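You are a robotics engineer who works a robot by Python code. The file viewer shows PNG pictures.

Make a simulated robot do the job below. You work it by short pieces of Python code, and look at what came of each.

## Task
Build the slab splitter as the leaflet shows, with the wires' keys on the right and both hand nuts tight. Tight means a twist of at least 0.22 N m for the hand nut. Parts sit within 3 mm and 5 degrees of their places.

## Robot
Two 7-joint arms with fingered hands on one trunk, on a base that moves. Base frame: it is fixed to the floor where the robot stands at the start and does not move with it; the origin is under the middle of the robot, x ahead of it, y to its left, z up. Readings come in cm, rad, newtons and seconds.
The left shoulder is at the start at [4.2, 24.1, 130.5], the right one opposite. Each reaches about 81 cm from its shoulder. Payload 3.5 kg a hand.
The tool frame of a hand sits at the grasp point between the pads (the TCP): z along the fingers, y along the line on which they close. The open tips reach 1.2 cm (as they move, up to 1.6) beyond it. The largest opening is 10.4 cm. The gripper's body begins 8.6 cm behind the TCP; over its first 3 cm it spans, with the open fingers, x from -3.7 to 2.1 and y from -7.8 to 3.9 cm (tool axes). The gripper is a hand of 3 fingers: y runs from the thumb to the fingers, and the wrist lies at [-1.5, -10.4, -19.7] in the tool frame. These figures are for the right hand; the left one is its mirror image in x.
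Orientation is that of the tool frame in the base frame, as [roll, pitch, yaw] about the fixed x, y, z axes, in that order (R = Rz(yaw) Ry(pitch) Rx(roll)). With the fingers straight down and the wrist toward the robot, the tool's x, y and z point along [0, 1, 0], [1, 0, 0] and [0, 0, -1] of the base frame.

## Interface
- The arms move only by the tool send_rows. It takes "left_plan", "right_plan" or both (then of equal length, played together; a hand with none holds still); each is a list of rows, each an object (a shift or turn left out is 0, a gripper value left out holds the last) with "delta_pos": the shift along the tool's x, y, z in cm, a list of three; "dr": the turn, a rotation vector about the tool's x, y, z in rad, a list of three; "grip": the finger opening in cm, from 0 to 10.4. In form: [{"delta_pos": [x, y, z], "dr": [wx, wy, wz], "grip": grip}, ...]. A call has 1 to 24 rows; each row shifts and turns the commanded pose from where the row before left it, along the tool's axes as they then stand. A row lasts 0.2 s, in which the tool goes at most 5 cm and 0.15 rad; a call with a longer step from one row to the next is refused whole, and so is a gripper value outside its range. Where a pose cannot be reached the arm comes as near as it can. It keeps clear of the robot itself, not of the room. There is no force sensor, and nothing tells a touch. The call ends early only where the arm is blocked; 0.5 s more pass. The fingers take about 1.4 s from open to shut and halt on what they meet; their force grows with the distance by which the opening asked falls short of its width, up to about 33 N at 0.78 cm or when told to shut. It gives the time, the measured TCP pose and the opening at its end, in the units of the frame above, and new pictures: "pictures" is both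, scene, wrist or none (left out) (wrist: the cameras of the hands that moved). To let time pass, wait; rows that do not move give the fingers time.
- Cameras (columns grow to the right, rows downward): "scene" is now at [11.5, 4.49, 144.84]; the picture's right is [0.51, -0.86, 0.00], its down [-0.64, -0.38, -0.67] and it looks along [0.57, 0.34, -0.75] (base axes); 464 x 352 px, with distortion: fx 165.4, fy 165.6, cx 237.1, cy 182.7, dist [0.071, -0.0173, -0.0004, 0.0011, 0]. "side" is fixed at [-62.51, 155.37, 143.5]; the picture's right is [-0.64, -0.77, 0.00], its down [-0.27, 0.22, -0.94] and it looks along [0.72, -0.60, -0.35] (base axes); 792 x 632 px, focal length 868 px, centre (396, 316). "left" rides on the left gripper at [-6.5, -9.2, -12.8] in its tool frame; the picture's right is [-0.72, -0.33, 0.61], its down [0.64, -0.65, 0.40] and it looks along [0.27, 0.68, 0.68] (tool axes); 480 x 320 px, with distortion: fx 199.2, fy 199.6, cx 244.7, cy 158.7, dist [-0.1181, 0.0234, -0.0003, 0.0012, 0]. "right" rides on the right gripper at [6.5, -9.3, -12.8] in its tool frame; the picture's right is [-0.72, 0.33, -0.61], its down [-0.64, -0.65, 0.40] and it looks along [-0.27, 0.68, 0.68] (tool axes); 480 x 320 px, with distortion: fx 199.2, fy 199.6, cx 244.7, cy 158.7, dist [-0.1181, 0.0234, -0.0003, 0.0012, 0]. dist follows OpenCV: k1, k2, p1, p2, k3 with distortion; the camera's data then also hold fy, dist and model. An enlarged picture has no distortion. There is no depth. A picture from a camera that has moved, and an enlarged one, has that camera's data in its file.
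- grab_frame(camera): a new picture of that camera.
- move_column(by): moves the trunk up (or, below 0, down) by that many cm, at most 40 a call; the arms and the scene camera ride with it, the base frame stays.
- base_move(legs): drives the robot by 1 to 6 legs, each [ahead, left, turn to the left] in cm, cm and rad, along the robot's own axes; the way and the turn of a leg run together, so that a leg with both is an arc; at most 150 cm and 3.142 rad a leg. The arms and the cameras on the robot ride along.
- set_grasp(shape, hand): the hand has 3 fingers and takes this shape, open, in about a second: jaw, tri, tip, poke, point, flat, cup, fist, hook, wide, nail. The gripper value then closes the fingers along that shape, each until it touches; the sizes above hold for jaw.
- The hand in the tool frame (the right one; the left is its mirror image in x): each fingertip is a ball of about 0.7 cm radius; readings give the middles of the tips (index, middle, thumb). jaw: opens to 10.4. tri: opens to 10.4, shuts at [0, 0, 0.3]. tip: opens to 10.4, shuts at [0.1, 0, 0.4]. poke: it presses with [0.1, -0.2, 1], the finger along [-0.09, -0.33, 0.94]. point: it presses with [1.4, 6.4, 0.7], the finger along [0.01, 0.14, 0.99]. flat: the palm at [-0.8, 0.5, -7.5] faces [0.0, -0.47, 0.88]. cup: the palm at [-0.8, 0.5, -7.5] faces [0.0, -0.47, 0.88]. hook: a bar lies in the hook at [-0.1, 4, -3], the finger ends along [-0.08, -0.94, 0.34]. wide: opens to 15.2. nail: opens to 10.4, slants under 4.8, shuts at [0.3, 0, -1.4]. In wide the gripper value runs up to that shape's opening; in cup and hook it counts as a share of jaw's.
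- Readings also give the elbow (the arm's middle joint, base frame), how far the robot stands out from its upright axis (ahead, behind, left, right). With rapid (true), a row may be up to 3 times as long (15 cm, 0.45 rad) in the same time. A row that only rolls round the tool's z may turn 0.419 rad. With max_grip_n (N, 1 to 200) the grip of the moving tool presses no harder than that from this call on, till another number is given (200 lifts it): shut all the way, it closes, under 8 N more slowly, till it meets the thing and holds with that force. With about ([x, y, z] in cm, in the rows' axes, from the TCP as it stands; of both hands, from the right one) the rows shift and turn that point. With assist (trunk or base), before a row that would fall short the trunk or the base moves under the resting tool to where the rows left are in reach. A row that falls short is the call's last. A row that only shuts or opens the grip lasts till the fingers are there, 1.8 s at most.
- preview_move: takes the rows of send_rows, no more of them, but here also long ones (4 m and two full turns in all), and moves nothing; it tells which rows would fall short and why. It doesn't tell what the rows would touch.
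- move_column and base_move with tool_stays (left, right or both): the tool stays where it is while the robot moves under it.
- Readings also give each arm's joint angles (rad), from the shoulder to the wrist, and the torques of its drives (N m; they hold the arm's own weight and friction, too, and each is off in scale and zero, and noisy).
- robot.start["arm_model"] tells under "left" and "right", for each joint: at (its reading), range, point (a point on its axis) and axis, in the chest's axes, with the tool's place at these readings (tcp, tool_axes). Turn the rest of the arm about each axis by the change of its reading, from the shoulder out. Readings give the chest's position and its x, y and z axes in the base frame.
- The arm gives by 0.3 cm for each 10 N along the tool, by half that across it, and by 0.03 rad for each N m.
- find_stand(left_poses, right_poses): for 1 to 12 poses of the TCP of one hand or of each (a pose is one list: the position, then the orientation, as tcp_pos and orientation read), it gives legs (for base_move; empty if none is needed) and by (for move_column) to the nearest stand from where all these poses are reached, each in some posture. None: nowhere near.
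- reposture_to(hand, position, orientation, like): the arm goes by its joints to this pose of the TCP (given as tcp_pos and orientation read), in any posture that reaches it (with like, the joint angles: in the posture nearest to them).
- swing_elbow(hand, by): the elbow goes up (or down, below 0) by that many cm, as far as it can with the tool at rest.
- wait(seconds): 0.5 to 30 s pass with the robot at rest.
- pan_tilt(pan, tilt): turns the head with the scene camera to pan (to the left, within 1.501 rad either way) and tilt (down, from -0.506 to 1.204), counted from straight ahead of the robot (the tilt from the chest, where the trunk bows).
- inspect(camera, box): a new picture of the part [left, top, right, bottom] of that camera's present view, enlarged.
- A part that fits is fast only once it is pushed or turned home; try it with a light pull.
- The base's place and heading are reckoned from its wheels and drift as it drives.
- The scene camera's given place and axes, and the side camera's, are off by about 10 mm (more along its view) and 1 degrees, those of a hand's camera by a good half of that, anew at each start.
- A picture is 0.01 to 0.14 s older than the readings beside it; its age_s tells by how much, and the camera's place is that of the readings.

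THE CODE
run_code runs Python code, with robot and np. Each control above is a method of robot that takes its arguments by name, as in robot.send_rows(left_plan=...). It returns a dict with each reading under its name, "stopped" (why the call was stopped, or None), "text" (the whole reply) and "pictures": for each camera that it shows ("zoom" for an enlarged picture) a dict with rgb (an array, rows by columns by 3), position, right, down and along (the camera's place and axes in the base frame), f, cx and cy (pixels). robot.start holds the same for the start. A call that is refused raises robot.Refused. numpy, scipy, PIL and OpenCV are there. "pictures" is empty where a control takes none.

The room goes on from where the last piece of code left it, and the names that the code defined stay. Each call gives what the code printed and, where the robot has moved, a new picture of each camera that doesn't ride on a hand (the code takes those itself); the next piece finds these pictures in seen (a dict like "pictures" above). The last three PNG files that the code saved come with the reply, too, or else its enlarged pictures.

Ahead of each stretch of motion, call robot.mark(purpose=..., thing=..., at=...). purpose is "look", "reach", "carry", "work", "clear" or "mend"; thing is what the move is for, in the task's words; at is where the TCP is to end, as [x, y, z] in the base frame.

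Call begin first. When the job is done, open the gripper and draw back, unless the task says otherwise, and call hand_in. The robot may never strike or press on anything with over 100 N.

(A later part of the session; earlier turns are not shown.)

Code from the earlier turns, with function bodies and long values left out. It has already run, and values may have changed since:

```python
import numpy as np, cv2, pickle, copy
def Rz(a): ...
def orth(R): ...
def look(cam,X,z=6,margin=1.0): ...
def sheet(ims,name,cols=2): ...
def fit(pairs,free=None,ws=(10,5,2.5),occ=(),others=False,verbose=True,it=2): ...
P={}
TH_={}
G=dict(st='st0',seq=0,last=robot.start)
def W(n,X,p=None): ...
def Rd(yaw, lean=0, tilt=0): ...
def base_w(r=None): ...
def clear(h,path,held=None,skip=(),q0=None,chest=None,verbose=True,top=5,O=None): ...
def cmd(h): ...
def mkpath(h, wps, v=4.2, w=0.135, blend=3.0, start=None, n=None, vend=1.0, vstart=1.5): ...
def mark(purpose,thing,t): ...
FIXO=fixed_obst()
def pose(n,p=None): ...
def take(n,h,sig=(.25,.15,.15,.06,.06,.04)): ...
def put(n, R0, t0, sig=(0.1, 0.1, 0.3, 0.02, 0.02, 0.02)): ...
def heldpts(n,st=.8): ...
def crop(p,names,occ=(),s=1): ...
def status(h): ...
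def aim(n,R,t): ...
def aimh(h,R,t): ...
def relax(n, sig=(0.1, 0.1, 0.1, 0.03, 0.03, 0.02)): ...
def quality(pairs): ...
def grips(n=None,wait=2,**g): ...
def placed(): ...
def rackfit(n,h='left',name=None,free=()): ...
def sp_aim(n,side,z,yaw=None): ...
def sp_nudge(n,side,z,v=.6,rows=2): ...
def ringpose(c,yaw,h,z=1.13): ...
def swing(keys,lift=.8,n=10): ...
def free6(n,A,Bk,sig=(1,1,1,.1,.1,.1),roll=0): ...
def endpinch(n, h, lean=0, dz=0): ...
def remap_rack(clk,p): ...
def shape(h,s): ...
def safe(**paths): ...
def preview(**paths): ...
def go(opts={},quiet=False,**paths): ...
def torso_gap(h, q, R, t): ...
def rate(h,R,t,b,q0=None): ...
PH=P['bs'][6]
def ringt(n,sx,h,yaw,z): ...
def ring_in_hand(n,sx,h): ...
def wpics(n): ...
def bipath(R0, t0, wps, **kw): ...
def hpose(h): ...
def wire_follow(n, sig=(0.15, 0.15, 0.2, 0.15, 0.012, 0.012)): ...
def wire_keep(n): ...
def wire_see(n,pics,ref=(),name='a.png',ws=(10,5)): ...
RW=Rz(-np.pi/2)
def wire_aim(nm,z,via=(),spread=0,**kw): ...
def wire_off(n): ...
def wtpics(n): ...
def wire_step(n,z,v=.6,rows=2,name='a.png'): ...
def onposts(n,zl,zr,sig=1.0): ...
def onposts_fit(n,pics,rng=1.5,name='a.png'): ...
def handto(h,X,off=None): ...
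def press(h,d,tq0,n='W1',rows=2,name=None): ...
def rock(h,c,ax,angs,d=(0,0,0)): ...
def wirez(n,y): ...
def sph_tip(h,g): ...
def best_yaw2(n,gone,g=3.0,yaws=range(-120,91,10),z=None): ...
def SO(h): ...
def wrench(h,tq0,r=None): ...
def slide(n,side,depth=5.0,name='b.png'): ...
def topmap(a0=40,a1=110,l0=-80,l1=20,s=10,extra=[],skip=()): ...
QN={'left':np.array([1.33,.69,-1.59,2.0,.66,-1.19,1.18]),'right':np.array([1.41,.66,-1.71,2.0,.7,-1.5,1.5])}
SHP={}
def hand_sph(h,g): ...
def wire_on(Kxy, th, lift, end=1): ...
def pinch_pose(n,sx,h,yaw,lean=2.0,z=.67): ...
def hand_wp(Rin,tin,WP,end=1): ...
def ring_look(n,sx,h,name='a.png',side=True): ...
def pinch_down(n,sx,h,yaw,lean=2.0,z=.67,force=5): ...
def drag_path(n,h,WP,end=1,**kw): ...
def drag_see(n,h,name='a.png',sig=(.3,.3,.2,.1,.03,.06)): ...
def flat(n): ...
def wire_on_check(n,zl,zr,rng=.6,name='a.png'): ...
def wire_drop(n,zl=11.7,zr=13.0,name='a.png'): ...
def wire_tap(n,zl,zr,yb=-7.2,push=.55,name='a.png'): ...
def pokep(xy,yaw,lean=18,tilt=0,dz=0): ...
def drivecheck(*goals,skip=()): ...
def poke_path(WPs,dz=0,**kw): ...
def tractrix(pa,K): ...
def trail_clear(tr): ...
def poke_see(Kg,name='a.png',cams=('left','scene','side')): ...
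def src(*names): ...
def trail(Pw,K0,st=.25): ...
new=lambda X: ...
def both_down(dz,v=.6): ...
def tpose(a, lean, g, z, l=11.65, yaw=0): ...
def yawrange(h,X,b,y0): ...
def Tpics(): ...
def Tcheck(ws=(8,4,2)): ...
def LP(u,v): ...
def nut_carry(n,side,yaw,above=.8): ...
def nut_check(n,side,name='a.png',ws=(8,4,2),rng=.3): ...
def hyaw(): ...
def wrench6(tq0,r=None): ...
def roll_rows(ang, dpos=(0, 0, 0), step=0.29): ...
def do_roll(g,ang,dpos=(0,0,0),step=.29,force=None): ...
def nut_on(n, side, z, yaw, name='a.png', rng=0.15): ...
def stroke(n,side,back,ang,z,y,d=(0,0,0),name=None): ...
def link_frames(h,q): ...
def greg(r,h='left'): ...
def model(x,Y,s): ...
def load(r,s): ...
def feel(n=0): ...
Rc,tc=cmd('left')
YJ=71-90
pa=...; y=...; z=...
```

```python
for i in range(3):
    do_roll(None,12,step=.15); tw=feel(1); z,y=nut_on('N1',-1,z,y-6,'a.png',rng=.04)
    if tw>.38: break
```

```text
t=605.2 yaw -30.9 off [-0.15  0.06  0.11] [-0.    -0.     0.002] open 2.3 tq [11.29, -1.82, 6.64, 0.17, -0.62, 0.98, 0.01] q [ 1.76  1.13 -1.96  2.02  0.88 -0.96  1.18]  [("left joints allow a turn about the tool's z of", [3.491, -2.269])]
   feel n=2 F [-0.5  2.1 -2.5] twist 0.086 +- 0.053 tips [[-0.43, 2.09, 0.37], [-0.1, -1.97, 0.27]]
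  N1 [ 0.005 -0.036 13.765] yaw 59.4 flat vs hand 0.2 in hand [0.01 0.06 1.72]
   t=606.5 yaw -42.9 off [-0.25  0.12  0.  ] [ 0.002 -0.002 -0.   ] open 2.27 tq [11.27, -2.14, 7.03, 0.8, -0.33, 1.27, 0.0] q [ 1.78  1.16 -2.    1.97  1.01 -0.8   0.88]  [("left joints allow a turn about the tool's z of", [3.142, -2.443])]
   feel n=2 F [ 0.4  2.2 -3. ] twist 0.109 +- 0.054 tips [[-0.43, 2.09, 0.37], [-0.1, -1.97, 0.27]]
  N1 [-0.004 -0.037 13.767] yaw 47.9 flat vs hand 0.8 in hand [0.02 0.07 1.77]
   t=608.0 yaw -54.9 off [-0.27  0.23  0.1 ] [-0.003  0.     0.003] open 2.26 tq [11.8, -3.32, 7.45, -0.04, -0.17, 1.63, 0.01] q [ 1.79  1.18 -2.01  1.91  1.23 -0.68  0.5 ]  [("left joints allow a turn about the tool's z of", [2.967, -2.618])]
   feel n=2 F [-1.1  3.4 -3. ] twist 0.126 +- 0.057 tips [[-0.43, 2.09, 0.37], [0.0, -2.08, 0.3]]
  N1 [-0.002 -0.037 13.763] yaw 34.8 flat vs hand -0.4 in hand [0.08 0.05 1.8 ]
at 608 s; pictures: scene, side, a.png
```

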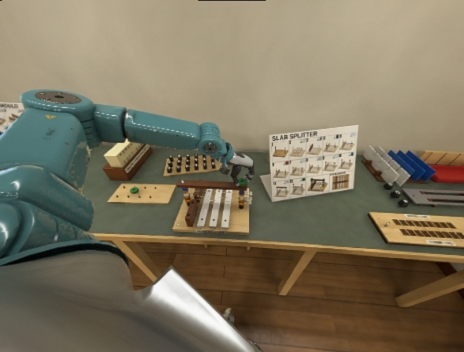

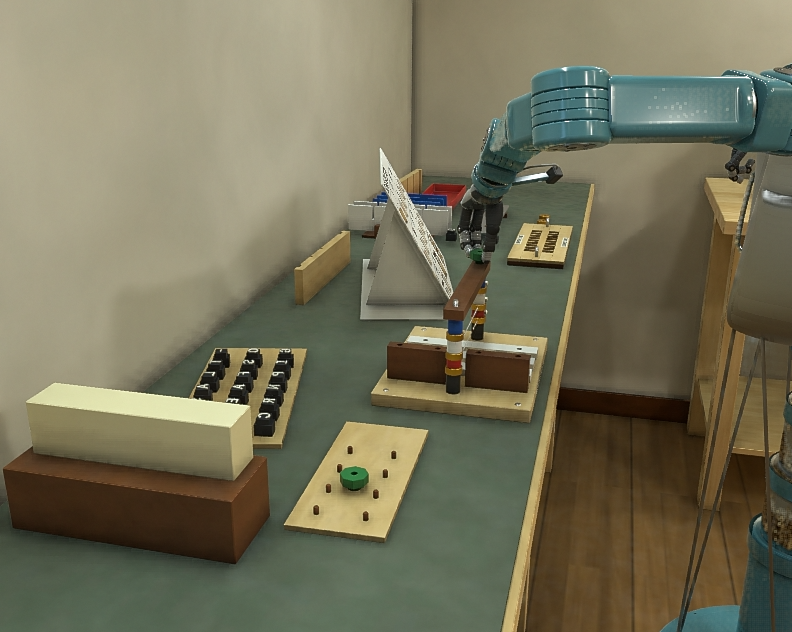

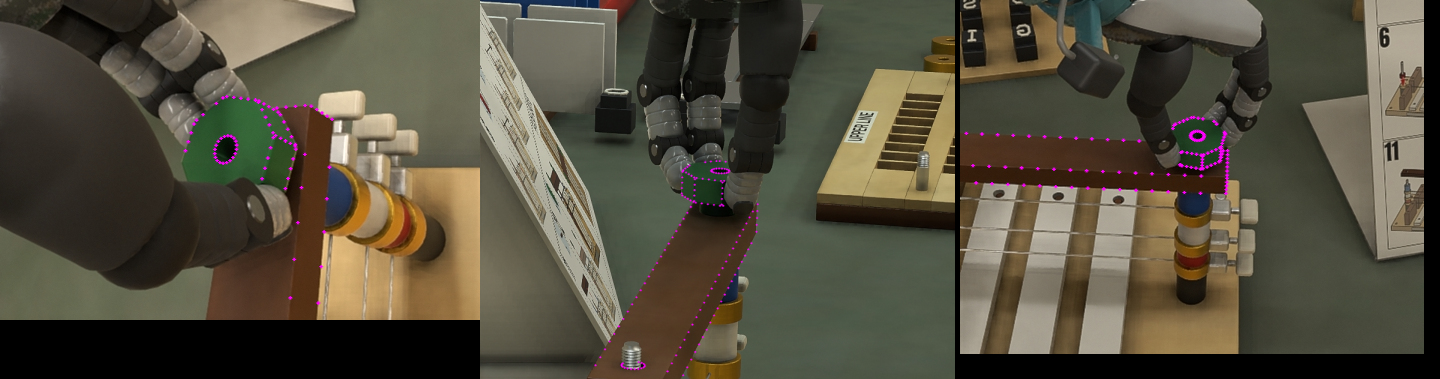

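```python
for i in range(4):
    do_roll(None,20,step=.15); tw=feel(1); z,y=nut_on('N1',-1,z,y-16,'a.png',rng=.04)
    if tw>.34: break
```

```text
t=609.4 yaw -74.9 off [-0.04  0.04  0.09] [-0.005 -0.002 -0.001] open 2.26 tq [11.06, -2.65, 7.49, -0.16, 0.26, 1.39, -0.06] q [ 1.75  1.16 -1.96  1.76  1.73 -0.66 -0.26]  [("left joints allow a turn about the tool's z of", [2.618, -2.967])]
   feel n=2 F [-1.1  2.8 -2.6] twist 0.160 +- 0.059 tips [[-0.43, 2.09, 0.37], [0.0, -2.08, 0.3]]
  N1 [-0.013 -0.027 13.741] yaw 15.5 flat vs hand 0.6 in hand [0.05 0.03 1.77]
   t=610.9 yaw -94.9 off [-0.05  0.02  0.06] [-0.007 -0.004  0.005] open 2.25 tq [11.32, -2.66, 7.08, -0.13, 0.67, 1.15, -0.18] q [ 1.68  1.1  -1.87  1.58  2.09 -0.83 -0.87]  [("left joints allow a turn about the tool's z of", [2.269, -3.316])]
   feel n=2 F [-1.3  4.  -1. ] twist 0.209 +- 0.056 tips [[-0.43, 2.09, 0.37], [-0.09, -2.13, 0.28]]
  N1 [-0.025 -0.007 13.748] yaw -1.2 flat vs hand 3.4 in hand [0.06 0.02 1.77]
   t=612.5 yaw -114.9 off [-0.1   0.03  0.09] [-0.01   0.004  0.006] open 2.23 tq [13.71, -2.04, 6.99, -0.12, 0.91, 0.78, -0.2] q [ 1.6   1.   -1.78  1.36  2.25 -1.09 -1.31]  [("left joints allow a turn about the tool's z of", [1.92, -3.84])]
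   feel n=2 F [-1.7  3.8 -2.8] twist 0.231 +- 0.054 tips [[-0.43, 2.09, 0.37], [-0.07, -2.1, 0.33]]
  N1 [-0.029  0.003 13.761] yaw -23.3 flat vs hand 1.2 in hand [ 0.04 -0.    1.75]
   t=614.1 yaw -134.9 off [-0.1   0.14  0.03] [-0.013  0.005  0.011] open 2.22 tq [14.22, -1.68, 6.5, 0.63, 1.08, 0.57, -0.31] q [ 1.56  0.87 -1.72  1.15  2.28 -1.36 -1.64]  [("left joints allow a turn about the tool's z of", [1.571, -4.189])]
   feel n=2 F [-0.6  4.4 -2.5] twist 0.300 +- 0.051 tips [[-0.43, 2.09, 0.37], [0.0, -2.05, 0.33]]
  N1 [-0.055  0.022 13.765] yaw -42.2 flat vs hand 2.0 in hand [ 0.02 -0.02  1.75]
at 615 s; pictures: scene, side, a.png
```

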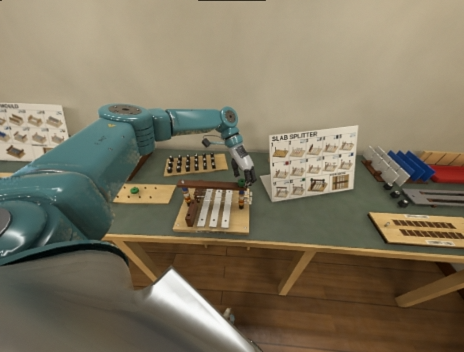

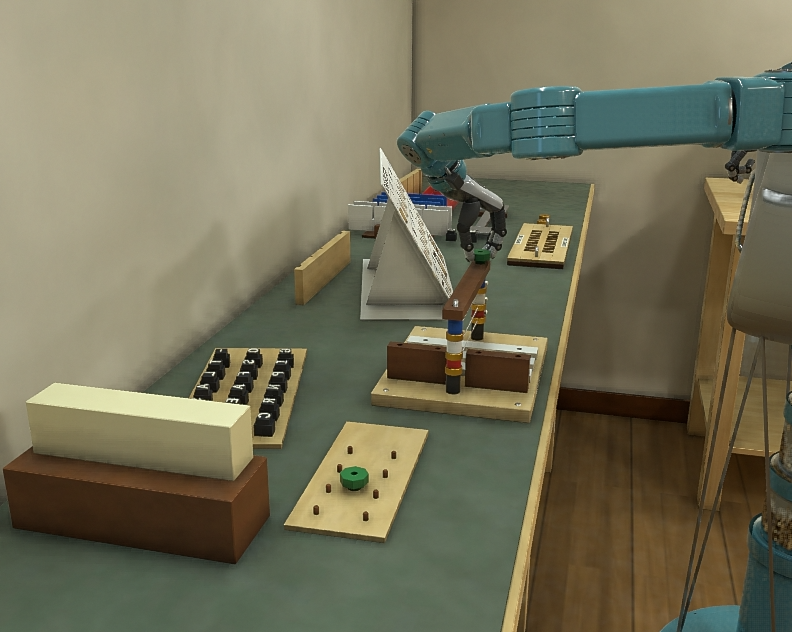

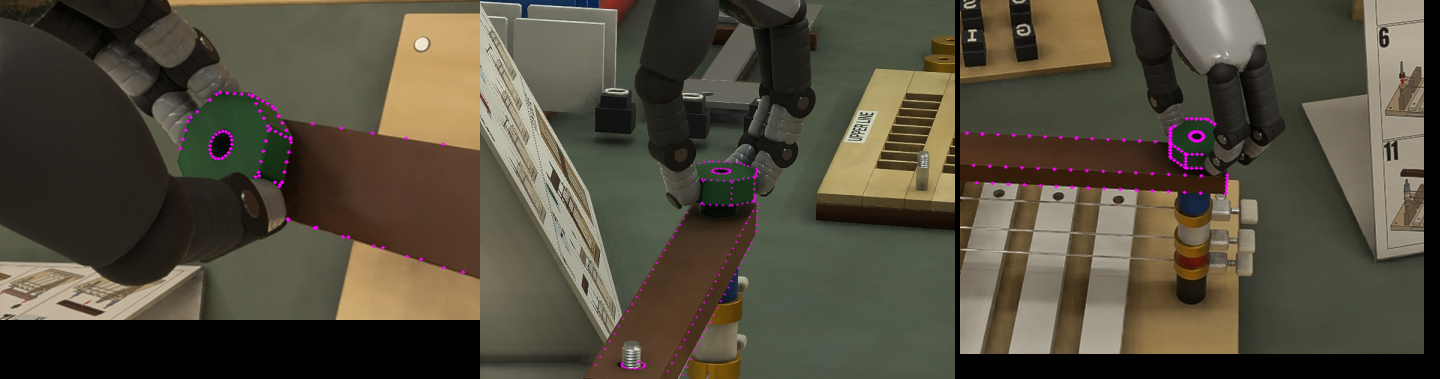

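```python
do_roll(None,32,step=.15); tw=feel(2); z,y=nut_on('N1',-1,z,y-30,'a.png',rng=.04)
b=tuple(base_w()*[1,1,180/np.pi])
SHP['left']='jaw'
for yaw in(-55.4,-10.4,34.6,79.6):
    R=Rd(yaw); X=W('N2',[0,0,1.8])-R@np.array([.12,0,0]); print(yaw,end=' '); clear('left',[(R,X,4.2)],skip=['N2'],q0=QN['left'],top=4)
SHP.clear()
print(FIXO['rackpegs'].data[::max(1,len(FIXO['rackpegs'].data)//30)].round(1))
```

```text
t=615.9 yaw -166.9 off [-0.02 -0.    0.01] [-0.009  0.007  0.018] open 2.06 tq [14.42, -2.7, 4.15, 0.94, 1.23, -0.6, -0.35] q [ 1.57  0.63 -1.76  0.83  2.23 -1.73 -2.14]  [("left joints allow a turn about the tool's z of", [1.047, -4.712])]
   feel n=3 F [ 2.8  3.7 -1.1] twist 0.385 +- 0.037 tips [[-0.58, 2.11, 0.36], [0.09, -2.07, 0.31]]
  N1 [-0.038  0.017 13.76 ] yaw -68.1 flat vs hand 7.7 in hand [-0.1  -0.05  1.73]
-55.4 left rows 1 ik err 8.28 limit (0.24, 5) q [ 0.5   1.27 -0.94  0.35  2.63 -1.22 -1.75] elbow [ 40.  59. 121.] | [('rack', 0.7, 'middle', 0), ('rackpegs', 0.7, 'middle', 0), ('table', 1.4, 'index', 0), ('rackpegs', 6.9, 'palm', 0)]
-10.4 left rows 1 ik err 0.00 limit (0.61, 4) q [ 0.27  1.39 -1.05  0.65 -0.19  0.54  1.93] elbow [ 38.  61. 123.] | [('rackpegs', 0.2, 'thumb', 0), ('rack', 0.7, 'middle', 0), ('table', 1.4, 'index', 0), ('rackpegs', 6.6, 'palm', 0)]
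34.6 left rows 1 ik err 0.00 limit (0.85, 3) q [ 0.89  1.51 -1.71  1.09  1.05 -0.38  1.41] elbow [ 38.  62. 127.] | [('rackpegs', -0.2, 'index', 0), ('rack', 0.7, 'index', 0), ('table', 1.4, 'index', 0), ('soap', 5.1, 'middle', 0)]
79.6 left rows 1 ik err 0.00 limit (0.83, 4) q [ 0.95  1.31 -1.59  0.87  1.13 -0.99  1.86] elbow [ 42.  58. 124.] | [('rack', 0.7, 'middle', 0), ('rackpegs', 0.8, 'index', 0), ('table', 1.4, 'index', 0), ('soap', 6.0, 'index', 0)]
[[65.4 62.  86.8]
 [65.  61.7 87.1]
 [65.  62.3 87.5]
 [65.1 62.  87.8]
 [64.8 66.7 86.8]
 [64.8 67.3 87.2]
 [65.3 67.  87.7]
 [65.  67.  87.8]
 [64.7 72.3 86.9]
 [65.1 72.  87.4]
 [64.7 71.7 87.7]
 [64.8 72.1 87.8]
 [65.  77.  87.1]
 [64.5 76.7 87.4]
 [64.5 77.3 87.8]
 [71.4 62.2 86.8]
 [71.  61.9 87.1]
 [71.  62.4 87.5]
 [71.1 62.2 87.8]
 [70.8 66.9 86.8]
 [70.8 67.4 87.2]
 [71.3 67.2 87.7]
 [71.  67.2 87.8]
 [70.7 72.4 86.9]
 [71.1 72.2 87.4]
 [70.7 71.9 87.7]
 [70.8 72.3 87.8]
 [71.  77.2 87.1]
 [70.5 76.9 87.4]
 [70.5 77.4 87.8]]
at 617 s; pictures: scene, side, a.png
```

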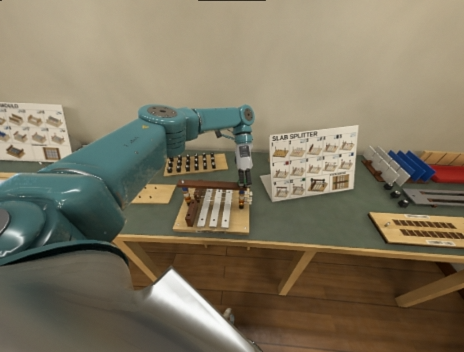

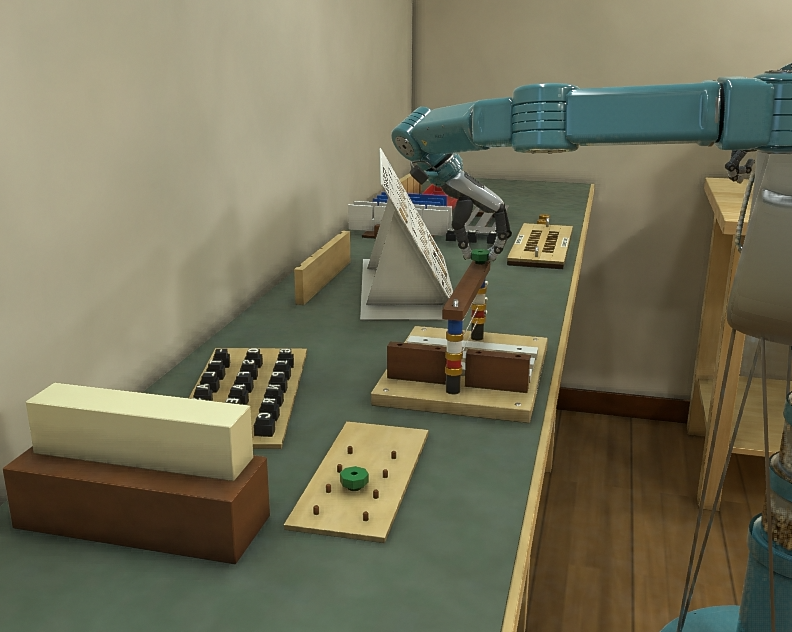

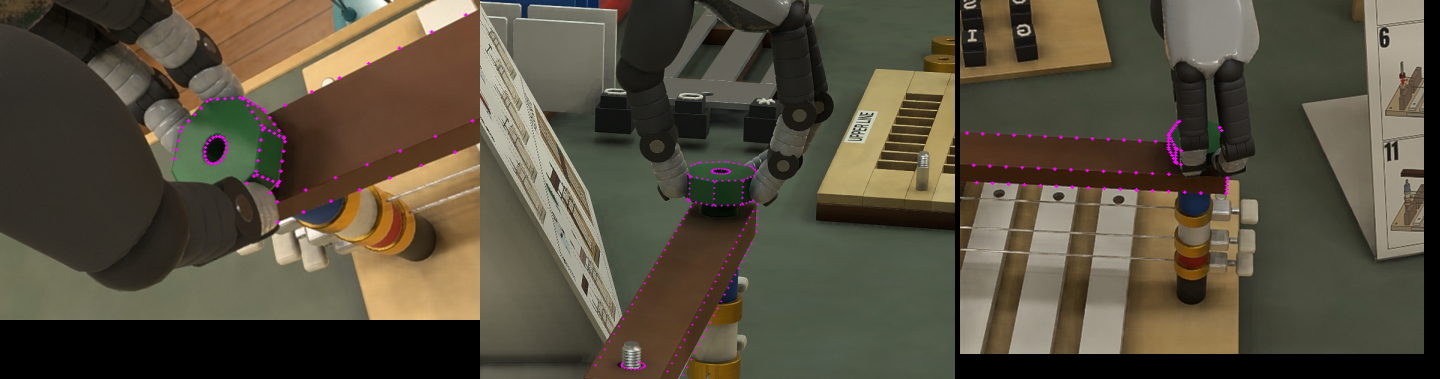

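```python
OCC=['board']+placed(); tc=cmd('left')[1]
mark('clear','hand nut',tc+[0,0,3.5]); grips(None,wait=0,left=5.0); feel(); z,y=nut_on('N1',-1,z,y,None,rng=.04)
YN=79.6; Rg=Rd(YN); Xg=W('N2',[0,0,1.78])-Rg@np.array([.06,.04,0])
pa=mkpath('left',[(None,tc+[0,0,2.2],None,2),(Rd(-140),tc+[0,1,4]),(Rd(-70),[61,30,108]),(Rd(0),[63.5,47,106.5]),(Rd(55),[67,65,97],4.6),(Rg,Xg+[0,0,4.5],4.3),(Rg,Xg+[0,0,2.2],4.2,1.5)],v=4.2,w=.145,blend=1.5); clear('left',pa,top=6)
if safe(left=pa):
    mark('reach','hand nut',Xg)
    if go(left=pa): rackfit('N2',name='a.png',free=['N2']); R,t=pose('N2'); print(t,np.degrees(np.arctan2(R[1,0],R[0,0])))
```

```text
grip left 5.05 [[-0.64, 3.22, 0.37], [1.11, 3.14, 0.42], [-0.02, -3.39, 0.31]] None
   feel n=1 F [ 0.1 -0.3 -0.1] twist -0.036 +- 0.064 tips [[-0.64, 3.22, 0.37], [-0.02, -3.39, 0.31]]
  N1 [-0.032  0.022 13.77 ] yaw -67.5 flat vs hand 9.1 in hand [-0.09 -0.17  1.8 ]
left rows 34 ik err 0.00 limit (0.22, 6) q [ 0.75  1.36 -1.24  0.95  1.02 -1.09  1.83] elbow [ 40.  59. 124.] | [('N1', 0.9, 'index', 0), ('N2', 1.2, 'index', 33), ('rackpegs', 2.3, 'index', 33), ('T', 2.4, 'middle', 0), ('board', 2.8, 'index', 0), ('rack', 2.8, 'index', 33)]
  left t=626.0 at [67.92 70.57 90.72] off [-0.25  0.06 -0.05] [-0.003  0.    -0.002] open 4.23 q [ 1.43  1.35 -2.19  0.96  1.27 -0.94  1.91]
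  fit N2/le 78:0.19 N2/si 72:0.30
[68.107 70.553 86.795] -10.846750712946974
at 626 s; pictures: scene, side, a.png
```

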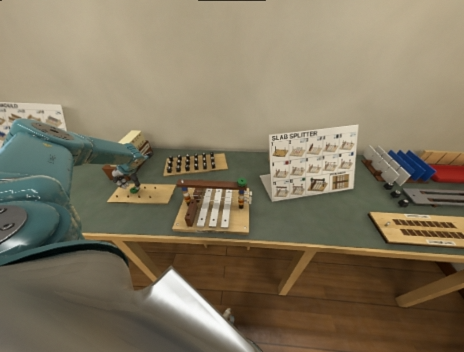

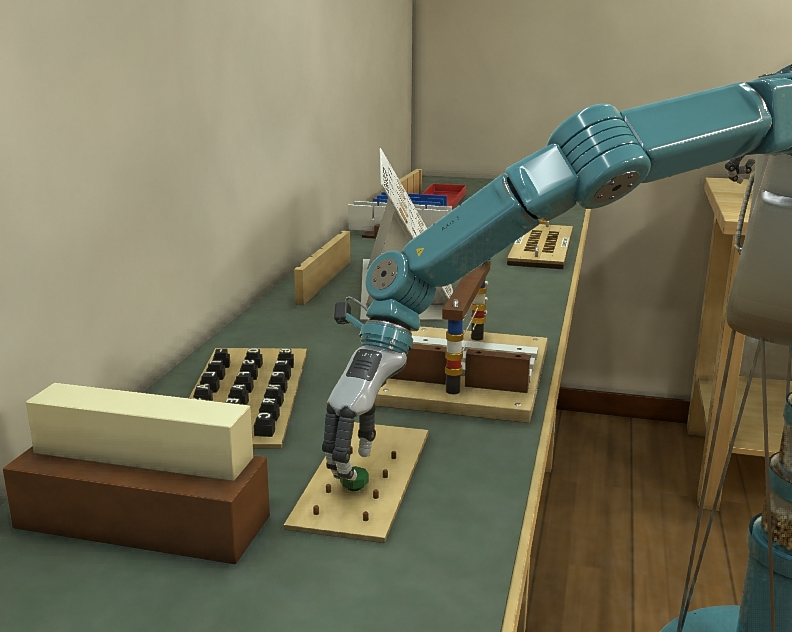

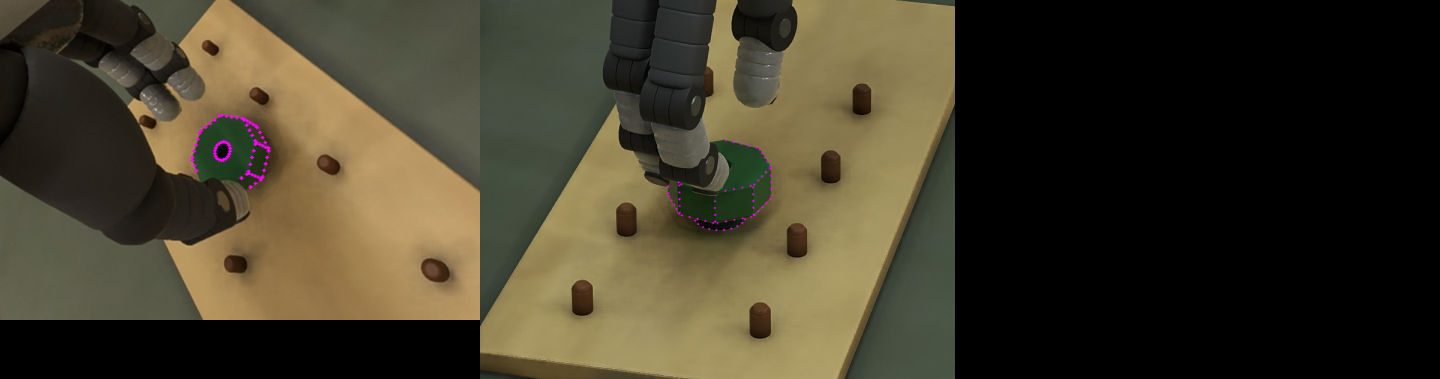

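```python
Rg=Rd(79.2); Xg=W('N2',[0,0,1.76])-Rg@np.array([.06,.04,0]); Rh,th=aimh('left',Rg,Xg)
mark('reach','hand nut',Xg); go(left=mkpath('left',[(Rh,th+[0,0,1.2],4.2),(Rh,th,4.2)],v=1.2,blend=.4,vend=.8)); grips(12,wait=2,left=0); take('N2','left',(.2,.2,.2,.08,.08,.15))
p=[look('left',W('N2',[0,0,1.5]),3),look('side',W('N2',[0,0,1.5]))]; prs=[('N2',q) for q in p]
fit(prs,[TH_['N2']['k']],ws=(10,5,2),occ=['N2'],verbose=False); quality(prs); print(TH_['N2']['inhand'](P)); sheet([crop(q,['N2'],['N2']) for q in p],'a.png',2)
for y0,y1 in((45,-180),(60,-165),(70,-155)):
    pb=nut_carry('N2',1,y0); R,t,g=pb[-1]; t=t-[0,0,1.3]
    rot=[(Rz(np.radians(yy-y0))@R,t,g) for yy in np.linspace(y0,y1,10)]
    sub=[pb[i] for i in np.linspace(0,len(pb)-1,8).round().astype(int)]
    back=[(Rz(np.radians(yy-y0))@R,t,g) for yy in np.linspace(y1,y0,7)[1:]]
    r=preview(left=sub+rot+back); print(y0,y1,r['text'][:22]); q=clear('left',pb,heldpts('N2'),top=3); clear('left',[(Rz(np.radians(yy-y0))@R,t,g) for yy in np.linspace(y0,y1,30)],skip=['T','board'],q0=q,top=3)
```

```text
left t=626.9 at [68.08 70.44 88.68] off [-0.13  0.07  0.1 ] [-0.005 -0.001  0.001] open 4.23 q [ 1.33  1.29 -2.19  0.89  1.33 -0.88  1.91]
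  grip left 2.78 [[-0.62, 2.15, 0.38], [1.14, 2.13, 0.29], [-0.05, -2.18, 0.29]] None
  fit N2/le 56:0.58 N2/si 35:0.87
(array([[-0.996, -0.087, -0.   ],
       [-0.087,  0.996, -0.015],
       [ 0.002, -0.015, -1.   ]]), array([0.005, 0.145, 1.86 ]))
45 -180 every row is in reach

left rows 13 ik err 0.00 limit (0.3, 6) q [ 1.19  1.5  -1.29  2.12  0.88 -1.71  1.97] elbow [ 40.  61. 129.] | [('board', 1.0, 'HELD', 12), ('rack', 1.1, 'HELD', 0), ('rackpegs', 1.4, 'HELD', 0)]
left rows 30 ik err 0.00 limit (0.03, 6) q [ 1.43  1.16 -1.49  1.16  1.88 -1.98 -2.54] elbow [ 46.  53. 128.] | [('B2', 2.7, 'middle', 0), ('W3', 5.3, 'index', 0), ('Wh1', 6.3, 'middle', 0)]
60 -165 every row is in reach

left rows 13 ik err 0.00 limit (0.14, 6) q [ 1.31  1.41 -1.39  2.04  0.96 -1.86  2.19] elbow [ 42.  59. 128.] | [('board', 1.0, 'HELD', 12), ('rack', 1.1, 'HELD', 0), ('rackpegs', 1.4, 'HELD', 0)]
left rows 30 ik err 0.00 limit (0.07, 6) q [ 1.33  1.2  -1.33  1.13  1.94 -1.94 -2.33] elbow [ 45.  54. 127.] | [('B2', 2.7, 'middle', 0), ('W3', 5.3, 'index', 0), ('Wh1', 6.3, 'index', 0)]
70 -155 every row is in reach

left rows 13 ik err 0.00 limit (0.06, 6) q [ 1.4   1.36 -1.47  1.97  1.03 -1.93  2.34] elbow [ 43.  58. 128.] | [('board', 1.0, 'HELD', 12), ('rack', 1.1, 'HELD', 0), ('rackpegs', 1.4, 'HELD', 0)]
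left rows 30 ik err 0.00 limit (0.11, 6) q [ 1.26  1.23 -1.25  1.14  1.98 -1.88 -2.18] elbow [ 45.  55. 127.] | [('B2', 2.7, 'middle', 0), ('W3', 5.3, 'index', 0), ('Wh1', 6.3, 'index', 0)]
at 628 s; pictures: scene, side, a.png
```

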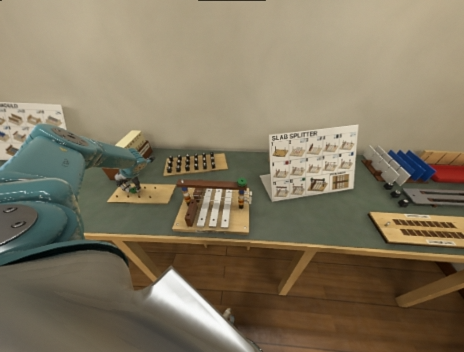

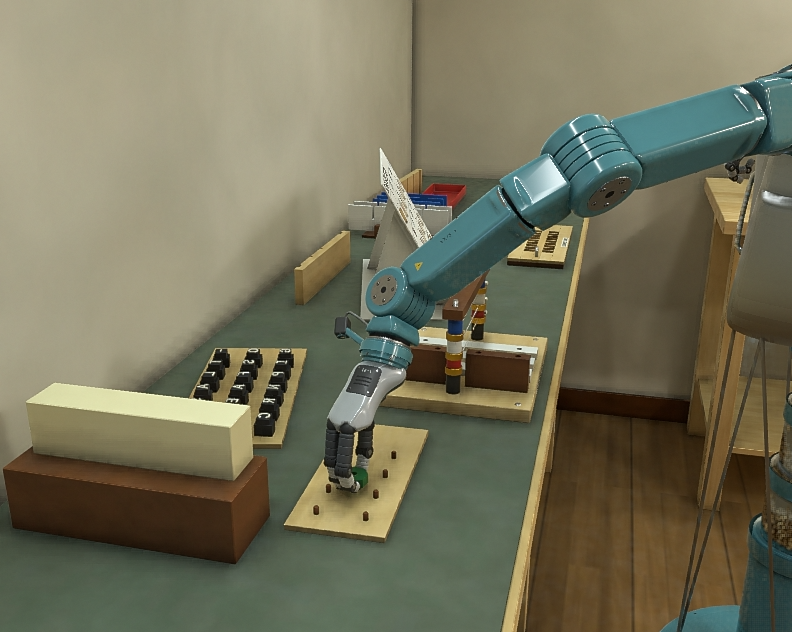

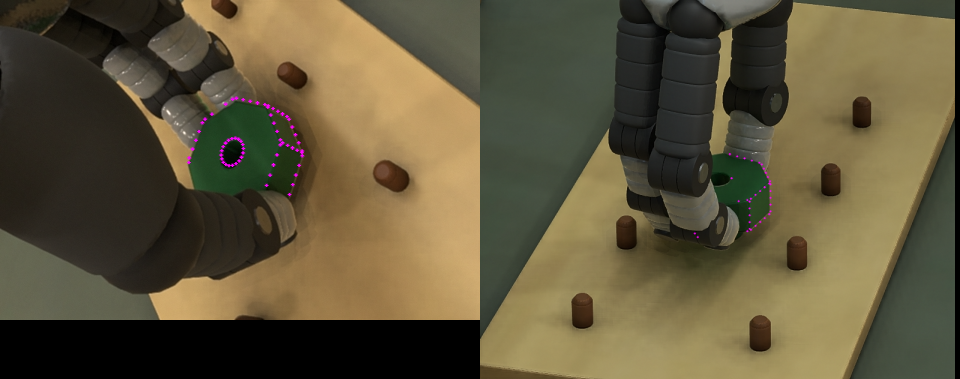

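```python
YS=57
pb=nut_carry('N2',1,YS); clear('left',pb,heldpts('N2'))
if safe(left=pb):
    mark('carry','hand nut',pb[-1][1])
    if go(left=pb):
        relax('N2',(.15,.15,.2,.06,.06,.1)); t,tl=nut_check('N2',1,'b.png')
        if np.hypot(*t[:2])<.5 and np.hypot(*tl)<8:
            mark('carry','hand nut',aim('N2',*sp_aim('N2',1,14.28))[1])
            sp_nudge('N2',1,PH+.15,.6,2); t,tl=nut_check('N2',1,ws=(6,3,2),rng=.15)
```

```text
left rows 13 ik err 0.00 limit (0.17, 6) q [ 1.28  1.42 -1.36  2.06  0.94 -1.84  2.14] elbow [ 41.  59. 128.] | [('board', 1.0, 'HELD', 12), ('rack', 1.1, 'HELD', 0), ('rackpegs', 1.4, 'HELD', 0), ('board', 1.6, 'index', 12), ('rackpegs', 1.7, 'index', 0)]
  left t=631.2 at [ 60.52  42.5  105.75] off [-0.31  0.11  0.17] [0.004 0.003 0.003] open 2.8 q [ 1.7   1.43 -1.81  2.06  0.99 -1.79  2.18]
  fit N2/le 62:0.39 N2/si 41:0.77 N2/sc 72:0.49 N2/le 60:0.27
  N2 off the post [-0.338  0.14  15.685] tilt [-0.4  0.2] yaw -37.9 sd [0.011 0.017 0.021]
  fit N2/le 63:0.51 N2/si 65:0.73 N2/sc 73:0.35 N2/le 62:0.38
  N2 off the post [ 0.136 -0.058 14.945] tilt [0.1 0.4] yaw -37.9 sd [0.011 0.016 0.02 ]
at 632 s; pictures: scene, side, b.png, a.png
```

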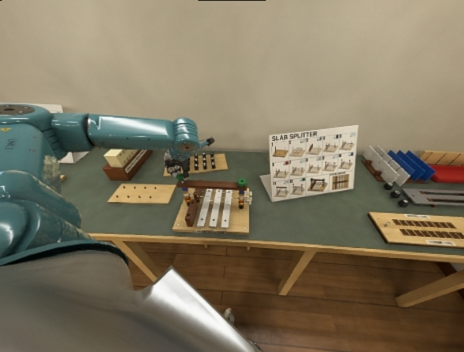

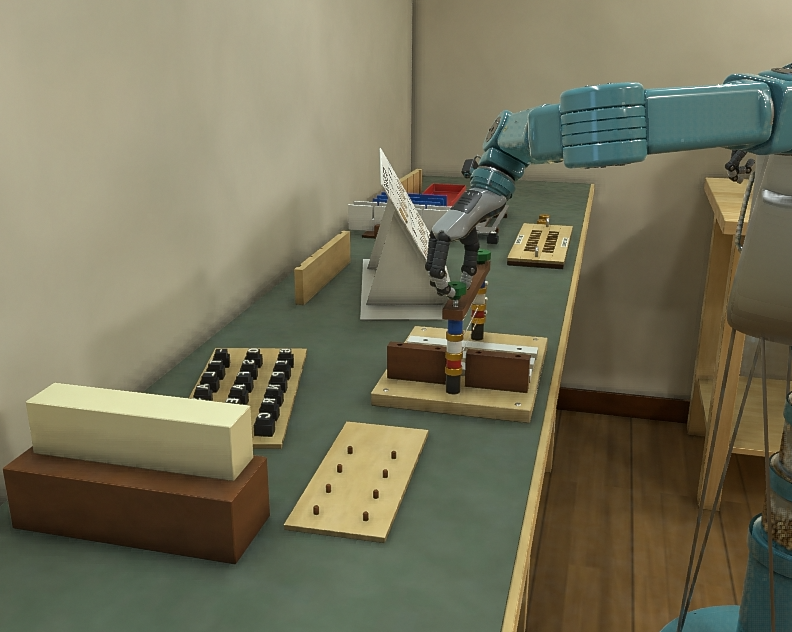

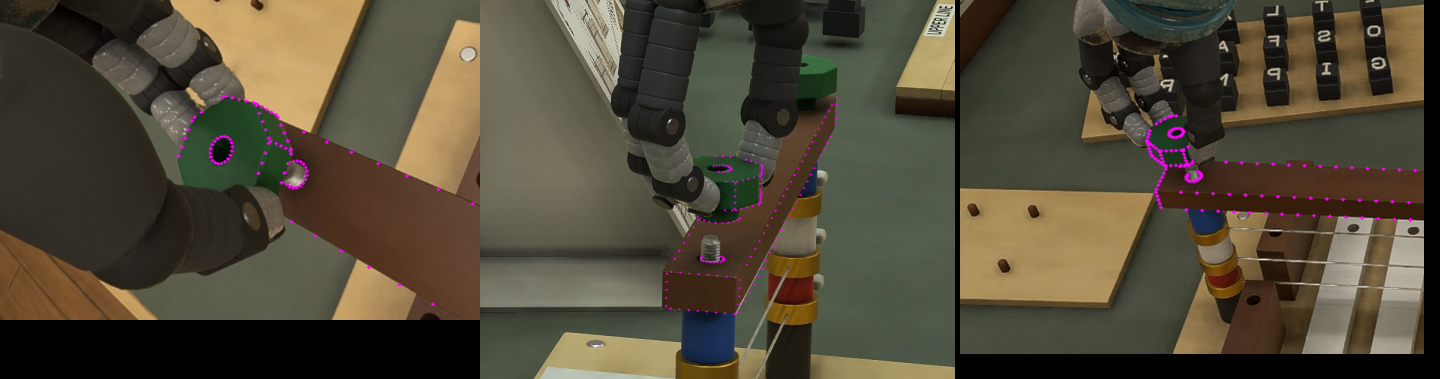

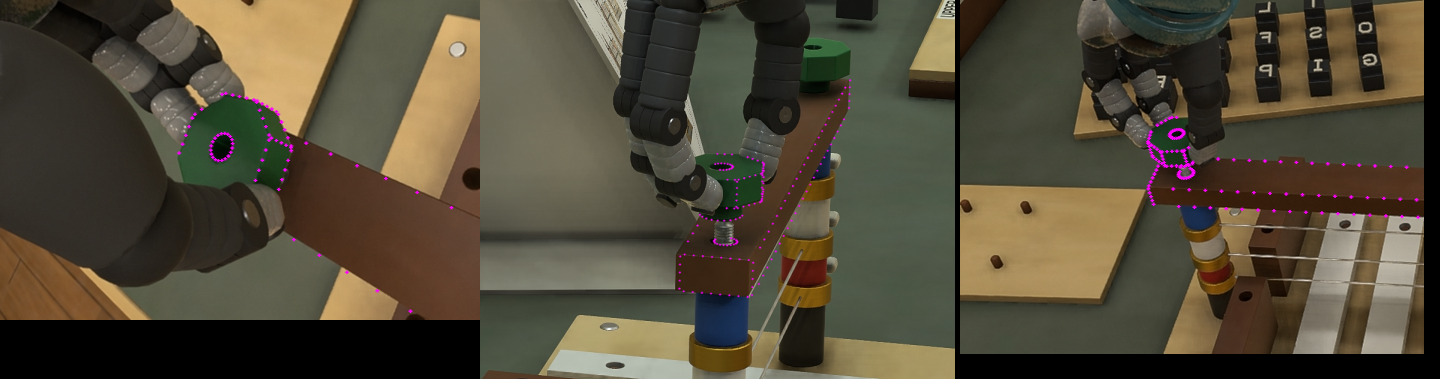

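```python
put('T',RW,[0,0,12.22],(.1,.1,.1,.01,.01,.01)); o=Tcheck((8,4,2))
t,tl=nut_check('N2',1,None,ws=(6,3,2),rng=.15)
sp_nudge('N2',1,14.5,.4,2); t,tl=nut_check('N2',1,None,ws=(6,3,2),rng=.15); feel()
if t[2]<14.62 and np.hypot(*t[:2])<.12:
    sp_nudge('N2',1,14.08,.3,2); status('left'); feel(); t,tl=nut_check('N2',1,ws=(6,3,2),rng=.15); print(TH_['N2']['inhand'](P)[1])
```

```text
fit T/le 21:0.46 T/le 26:0.58 T/si 97:0.19 T/si 101:0.17 T/sc 108:0.20 T/le 38:0.29 board/le 4:0.35 board/le 20:0.21 board/sc 35:0.44 board/le 39:0.15 R1/le 27:0.17 R1/sc 110:0.31 R1/le 23:0.13 R3/le 46:0.25 R3/sc 110:0.20 R3/le 54:0.17 R2/le 65:0.18 R2/le 7:0.08 R2/sc 120:0.11 R2/le 105:0.28 F1/le 51:0.50 F1/le 124:0.40 F1/sc 89:0.26 F1/le 124:0.21 F2/le 92:0.45 F2/le 39:0.54 F2/sc 140:0.38 F2/le 114:0.23
  T at [ 0.018 -0.01  12.191] deg [ 0.08  0.15 -0.25] | k [ 0.018 -0.01  -0.029  0.001  0.003 -0.004] sd [0.007 0.015 0.012]
  holes off: left [ 0.07 -0.01 12.21] right [-0.03 -0.01 12.17]
  fit N2/le 62:0.30 N2/si 68:0.53 N2/sc 73:0.34 N2/le 61:0.26
  N2 off the post [ 0.179 -0.064 14.945] tilt [0.8 0.6] yaw -37.8 sd [0.011 0.016 0.02 ]
  fit N2/le 61:0.41 N2/si 69:0.38 N2/sc 72:0.37 N2/le 60:0.29
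  N2 off the post [-0.028  0.039 14.477] tilt [0.2 0.4] yaw -37.9 sd [0.011 0.016 0.02 ]
   feel n=1 F [ 0.3 -0.6  0.4] twist 0.035 +- 0.072 tips [[-0.56, 2.13, 0.32], [-0.05, -2.18, 0.29]]
  left t=633.3 at [ 60.84  42.34 104.2 ] off [-0.17  0.1   0.26] [ 0.001 -0.003  0.001] open 2.79 q [ 1.71  1.4  -1.89  2.05  0.96 -1.76  2.23]
   feel n=1 F [-1.1  0.4  4.8] twist 0.040 +- 0.074 tips [[-0.56, 2.13, 0.32], [0.07, -2.14, 0.26]]
  fit N2/le 64:0.40 N2/si 66:0.46 N2/sc 71:0.38 N2/le 63:0.31
  N2 off the post [ 0.003 -0.025 14.268] tilt [-0.5 -0.3] yaw -37.9 sd [0.011 0.016 0.019]
[0.074 0.073 1.882]
at 633 s; pictures: scene, side, a.png
```

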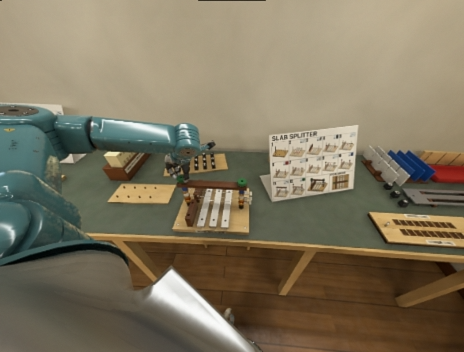

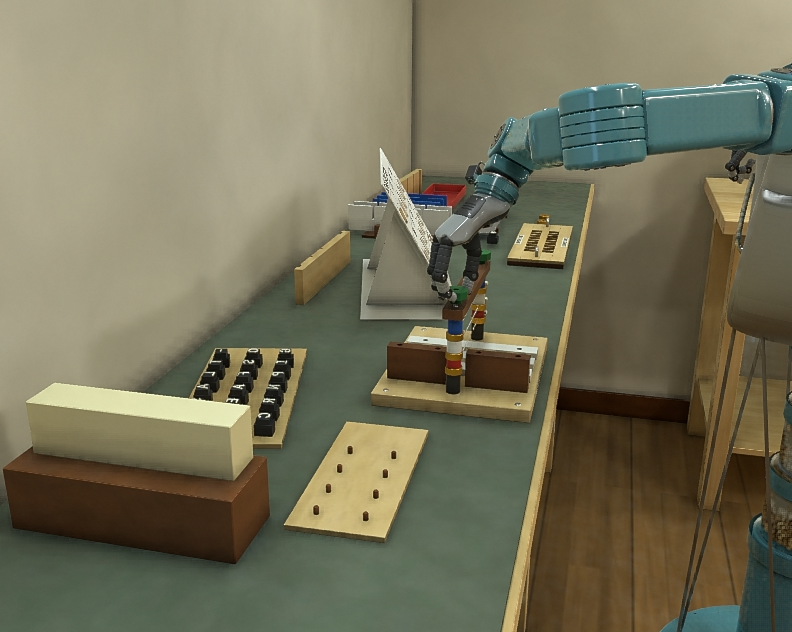

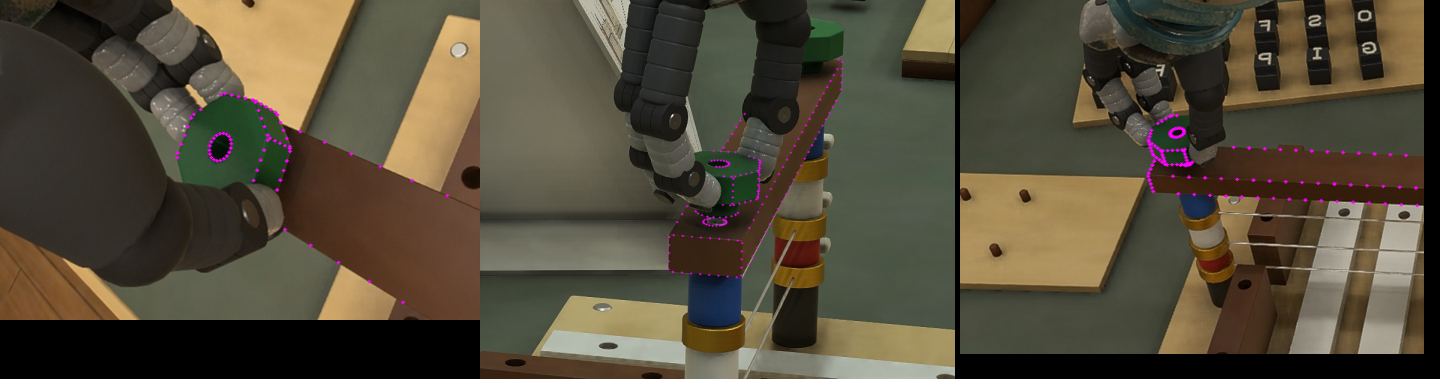

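```python
Rc,tc=cmd('left'); print(Rc[:,2],hyaw(),tc); Y0=hyaw()
ax=W('board',[0,11.5,0])[:2]+[.04,-.08]
N=27; pa=[]
for i in range(1,N+1):
    u=i/N; yy=Y0-225*u; R=Rd(yy)
    if i<6: R=orth(R*(i/6)+Rz(np.radians(yy-Y0))@Rc*(1-i/6))
    pa.append((R,np.r_[tc[:2]+(ax-tc[:2])*min(1,u*4),tc[2]-.06*u],0))
if safe(left=pa):
    mark('work','hand nut',pa[-1][1]); ok=go(left=pa); feel()
    z,y=nut_on('N2',1,14.19,-37.9-225,'b.png')
    if ok and z<14.23:
        res=stroke('N2',1,225,225,z,y,(0,0,.03),'a.png'); feel()
        if res: z,y=res
```

```text
[ 0.003  0.007 -1.   ] 57.00397597768001 [ 61.005  42.239 103.932]
  left t=639.5 at [ 60.88  42.34 104.19] off [-0.06 -0.07  0.32] [-0.007  0.003  0.003] open 2.78 q [ 1.74  1.16 -1.99  1.1   2.17 -1.82 -2.47]
   feel n=1 F [0.8 0.6 1.9] twist 0.101 +- 0.060 tips [[-0.56, 2.13, 0.32], [-0.04, -2.15, 0.22]]
  N2 [-0.003 -0.013 14.195] yaw 99.3 flat vs hand -2.9 in hand [0.01 0.01 1.88]
   t=644.2 yaw 57.0 off [-0.23 -0.    0.19] [ 0.001 -0.001  0.006] open 4.68 tq [7.11, -0.86, 4.92, 0.09, -0.49, -0.32, 0.04] q [ 1.66  1.4  -1.84  2.05  0.95 -1.75  2.22]  [("left joints allow a turn about the tool's z of", [4.712, -1.047])]
   t=648.4 yaw -168.0 off [-0.06 -0.16  0.16] [-0.004  0.004  0.002] open 2.48 tq [8.7, -1.17, 3.2, 0.0, 0.5, -1.06, -0.01] q [ 1.69  1.16 -1.92  1.1   2.14 -1.83 -2.45]  [("left joints allow a turn about the tool's z of", [0.873, -4.887])]
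  N2 [-0.003 -0.014 14.118] yaw 101.5 flat vs hand -0.7 in hand [-0.08  0.01  1.79]
   feel n=1 F [ 3.3  0.3 -0.2] twist 0.119 +- 0.060 tips [[-0.61, 2.08, 0.42], [0.14, -2.05, 0.28]]
at 648 s; pictures: scene, side, b.png, a.png
```

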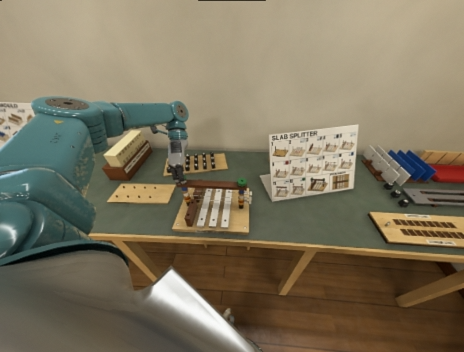

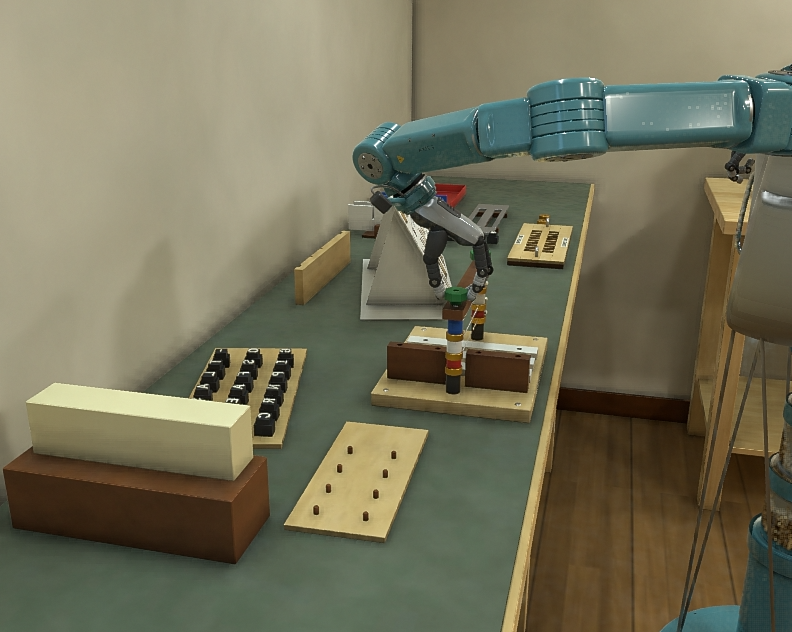

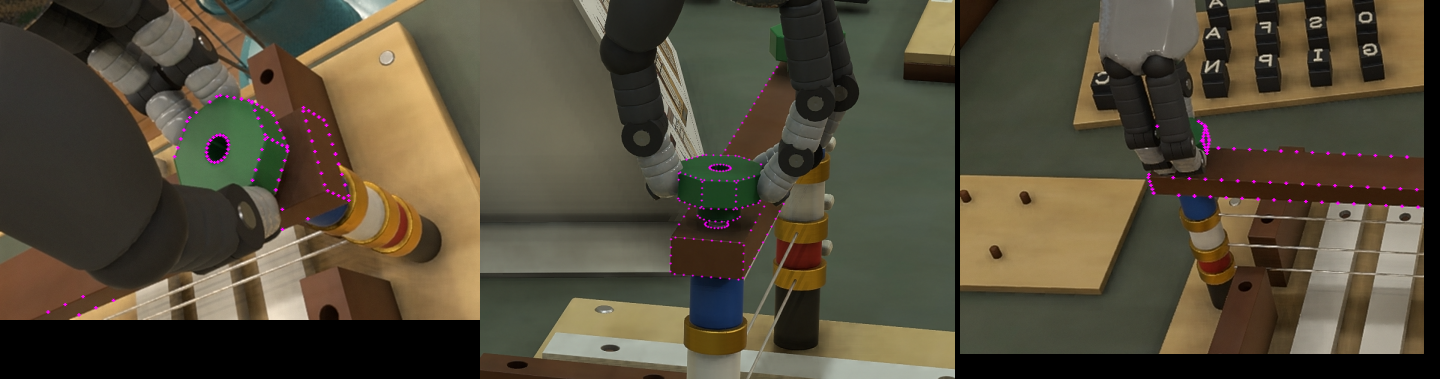

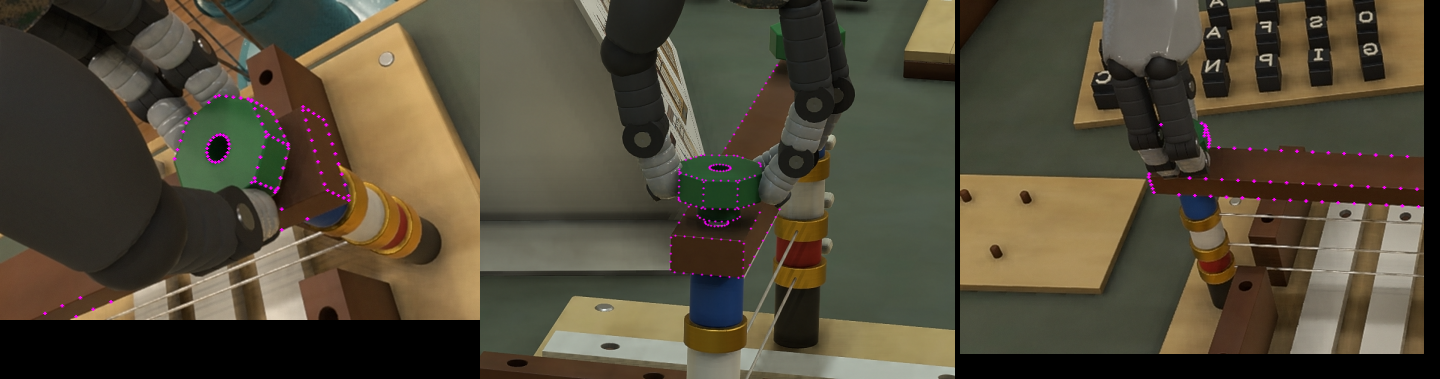

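```python
for i in range(3):
    z0=z; res=stroke('N2',1,225,225,z,y,name='a.png' if i==2 else None); feel()
    if not res: break
    z,y=res
    if z0-z<.045: break
```

```text
t=653.1 yaw 57.0 off [-0.24  0.11  0.22] [-0.002 -0.001  0.004] open 4.78 tq [6.85, -1.34, 4.91, -0.18, -0.51, -0.28, -0.05] q [ 1.7   1.41 -1.87  2.05  0.96 -1.75  2.22]  [("left joints allow a turn about the tool's z of", [4.712, -1.047])]
   t=657.3 yaw -168.0 off [-0.01 -0.18  0.15] [-0.009  0.001 -0.002] open 2.76 tq [9.27, -0.03, 3.44, -0.44, 0.28, -0.96, 0.01] q [ 1.68  1.17 -1.91  1.11  2.13 -1.83 -2.46]  [("left joints allow a turn about the tool's z of", [0.698, -4.887])]
  N2 [ 0.001 -0.018 14.038] yaw 101.0 flat vs hand -1.1 in hand [-0.08  0.02  1.8 ]
   feel n=1 F [ 1.9 -1.1 -1.3] twist 0.046 +- 0.060 tips [[-0.72, 2.11, 0.44], [0.02, -2.13, 0.23]]
   t=662.0 yaw 57.0 off [-0.25  0.11  0.33] [ 0.001  0.002 -0.002] open 4.63 tq [6.6, -1.51, 4.89, -0.04, -0.49, -0.18, -0.04] q [ 1.69  1.41 -1.87  2.05  0.96 -1.75  2.22]  [("left joints allow a turn about the tool's z of", [4.712, -1.047])]
   t=666.4 yaw -168.0 off [-0.18 -0.13  0.42] [-0.012  0.004 -0.001] open 2.61 tq [9.6, -1.03, 3.87, -0.1, 0.55, -1.08, 0.0] q [ 1.68  1.16 -1.91  1.1   2.14 -1.82 -2.46]  [("left joints allow a turn about the tool's z of", [0.873, -4.887])]
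  N2 [-0.001 -0.011 13.963] yaw 100.8 flat vs hand -1.1 in hand [-0.06  0.03  1.84]
   feel n=1 F [ 2.4  0.4 -2.5] twist 0.110 +- 0.060 tips [[-0.59, 2.1, 0.46], [0.03, -2.11, 0.32]]
   t=670.8 yaw 57.0 off [-0.08 -0.02  0.28] [ 0.002 -0.002 -0.002] open 4.74 tq [6.45, -0.89, 4.85, -0.15, -0.44, -0.37, -0.04] q [ 1.65  1.4  -1.83  2.05  0.94 -1.75  2.22]  [("left joints allow a turn about the tool's z of", [4.712, -1.047])]
   t=675.1 yaw -168.0 off [-0.07 -0.05  0.22] [-0.008  0.001 -0.002] open 2.65 tq [8.31, -1.27, 3.25, -0.52, 0.49, -0.84, -0.05] q [ 1.68  1.16 -1.92  1.1   2.13 -1.82 -2.46]  [("left joints allow a turn about the tool's z of", [0.698, -4.887])]
  N2 [-0.002 -0.016 13.884] yaw 100.8 flat vs hand -1.1 in hand [-0.03  0.01  1.8 ]
   feel n=1 F [2.2 0.2 0.6] twist 0.065 +- 0.060 tips [[-0.62, 2.03, 0.37], [0.03, -2.21, 0.3]]
at 675 s; pictures: scene, side, a.png
```

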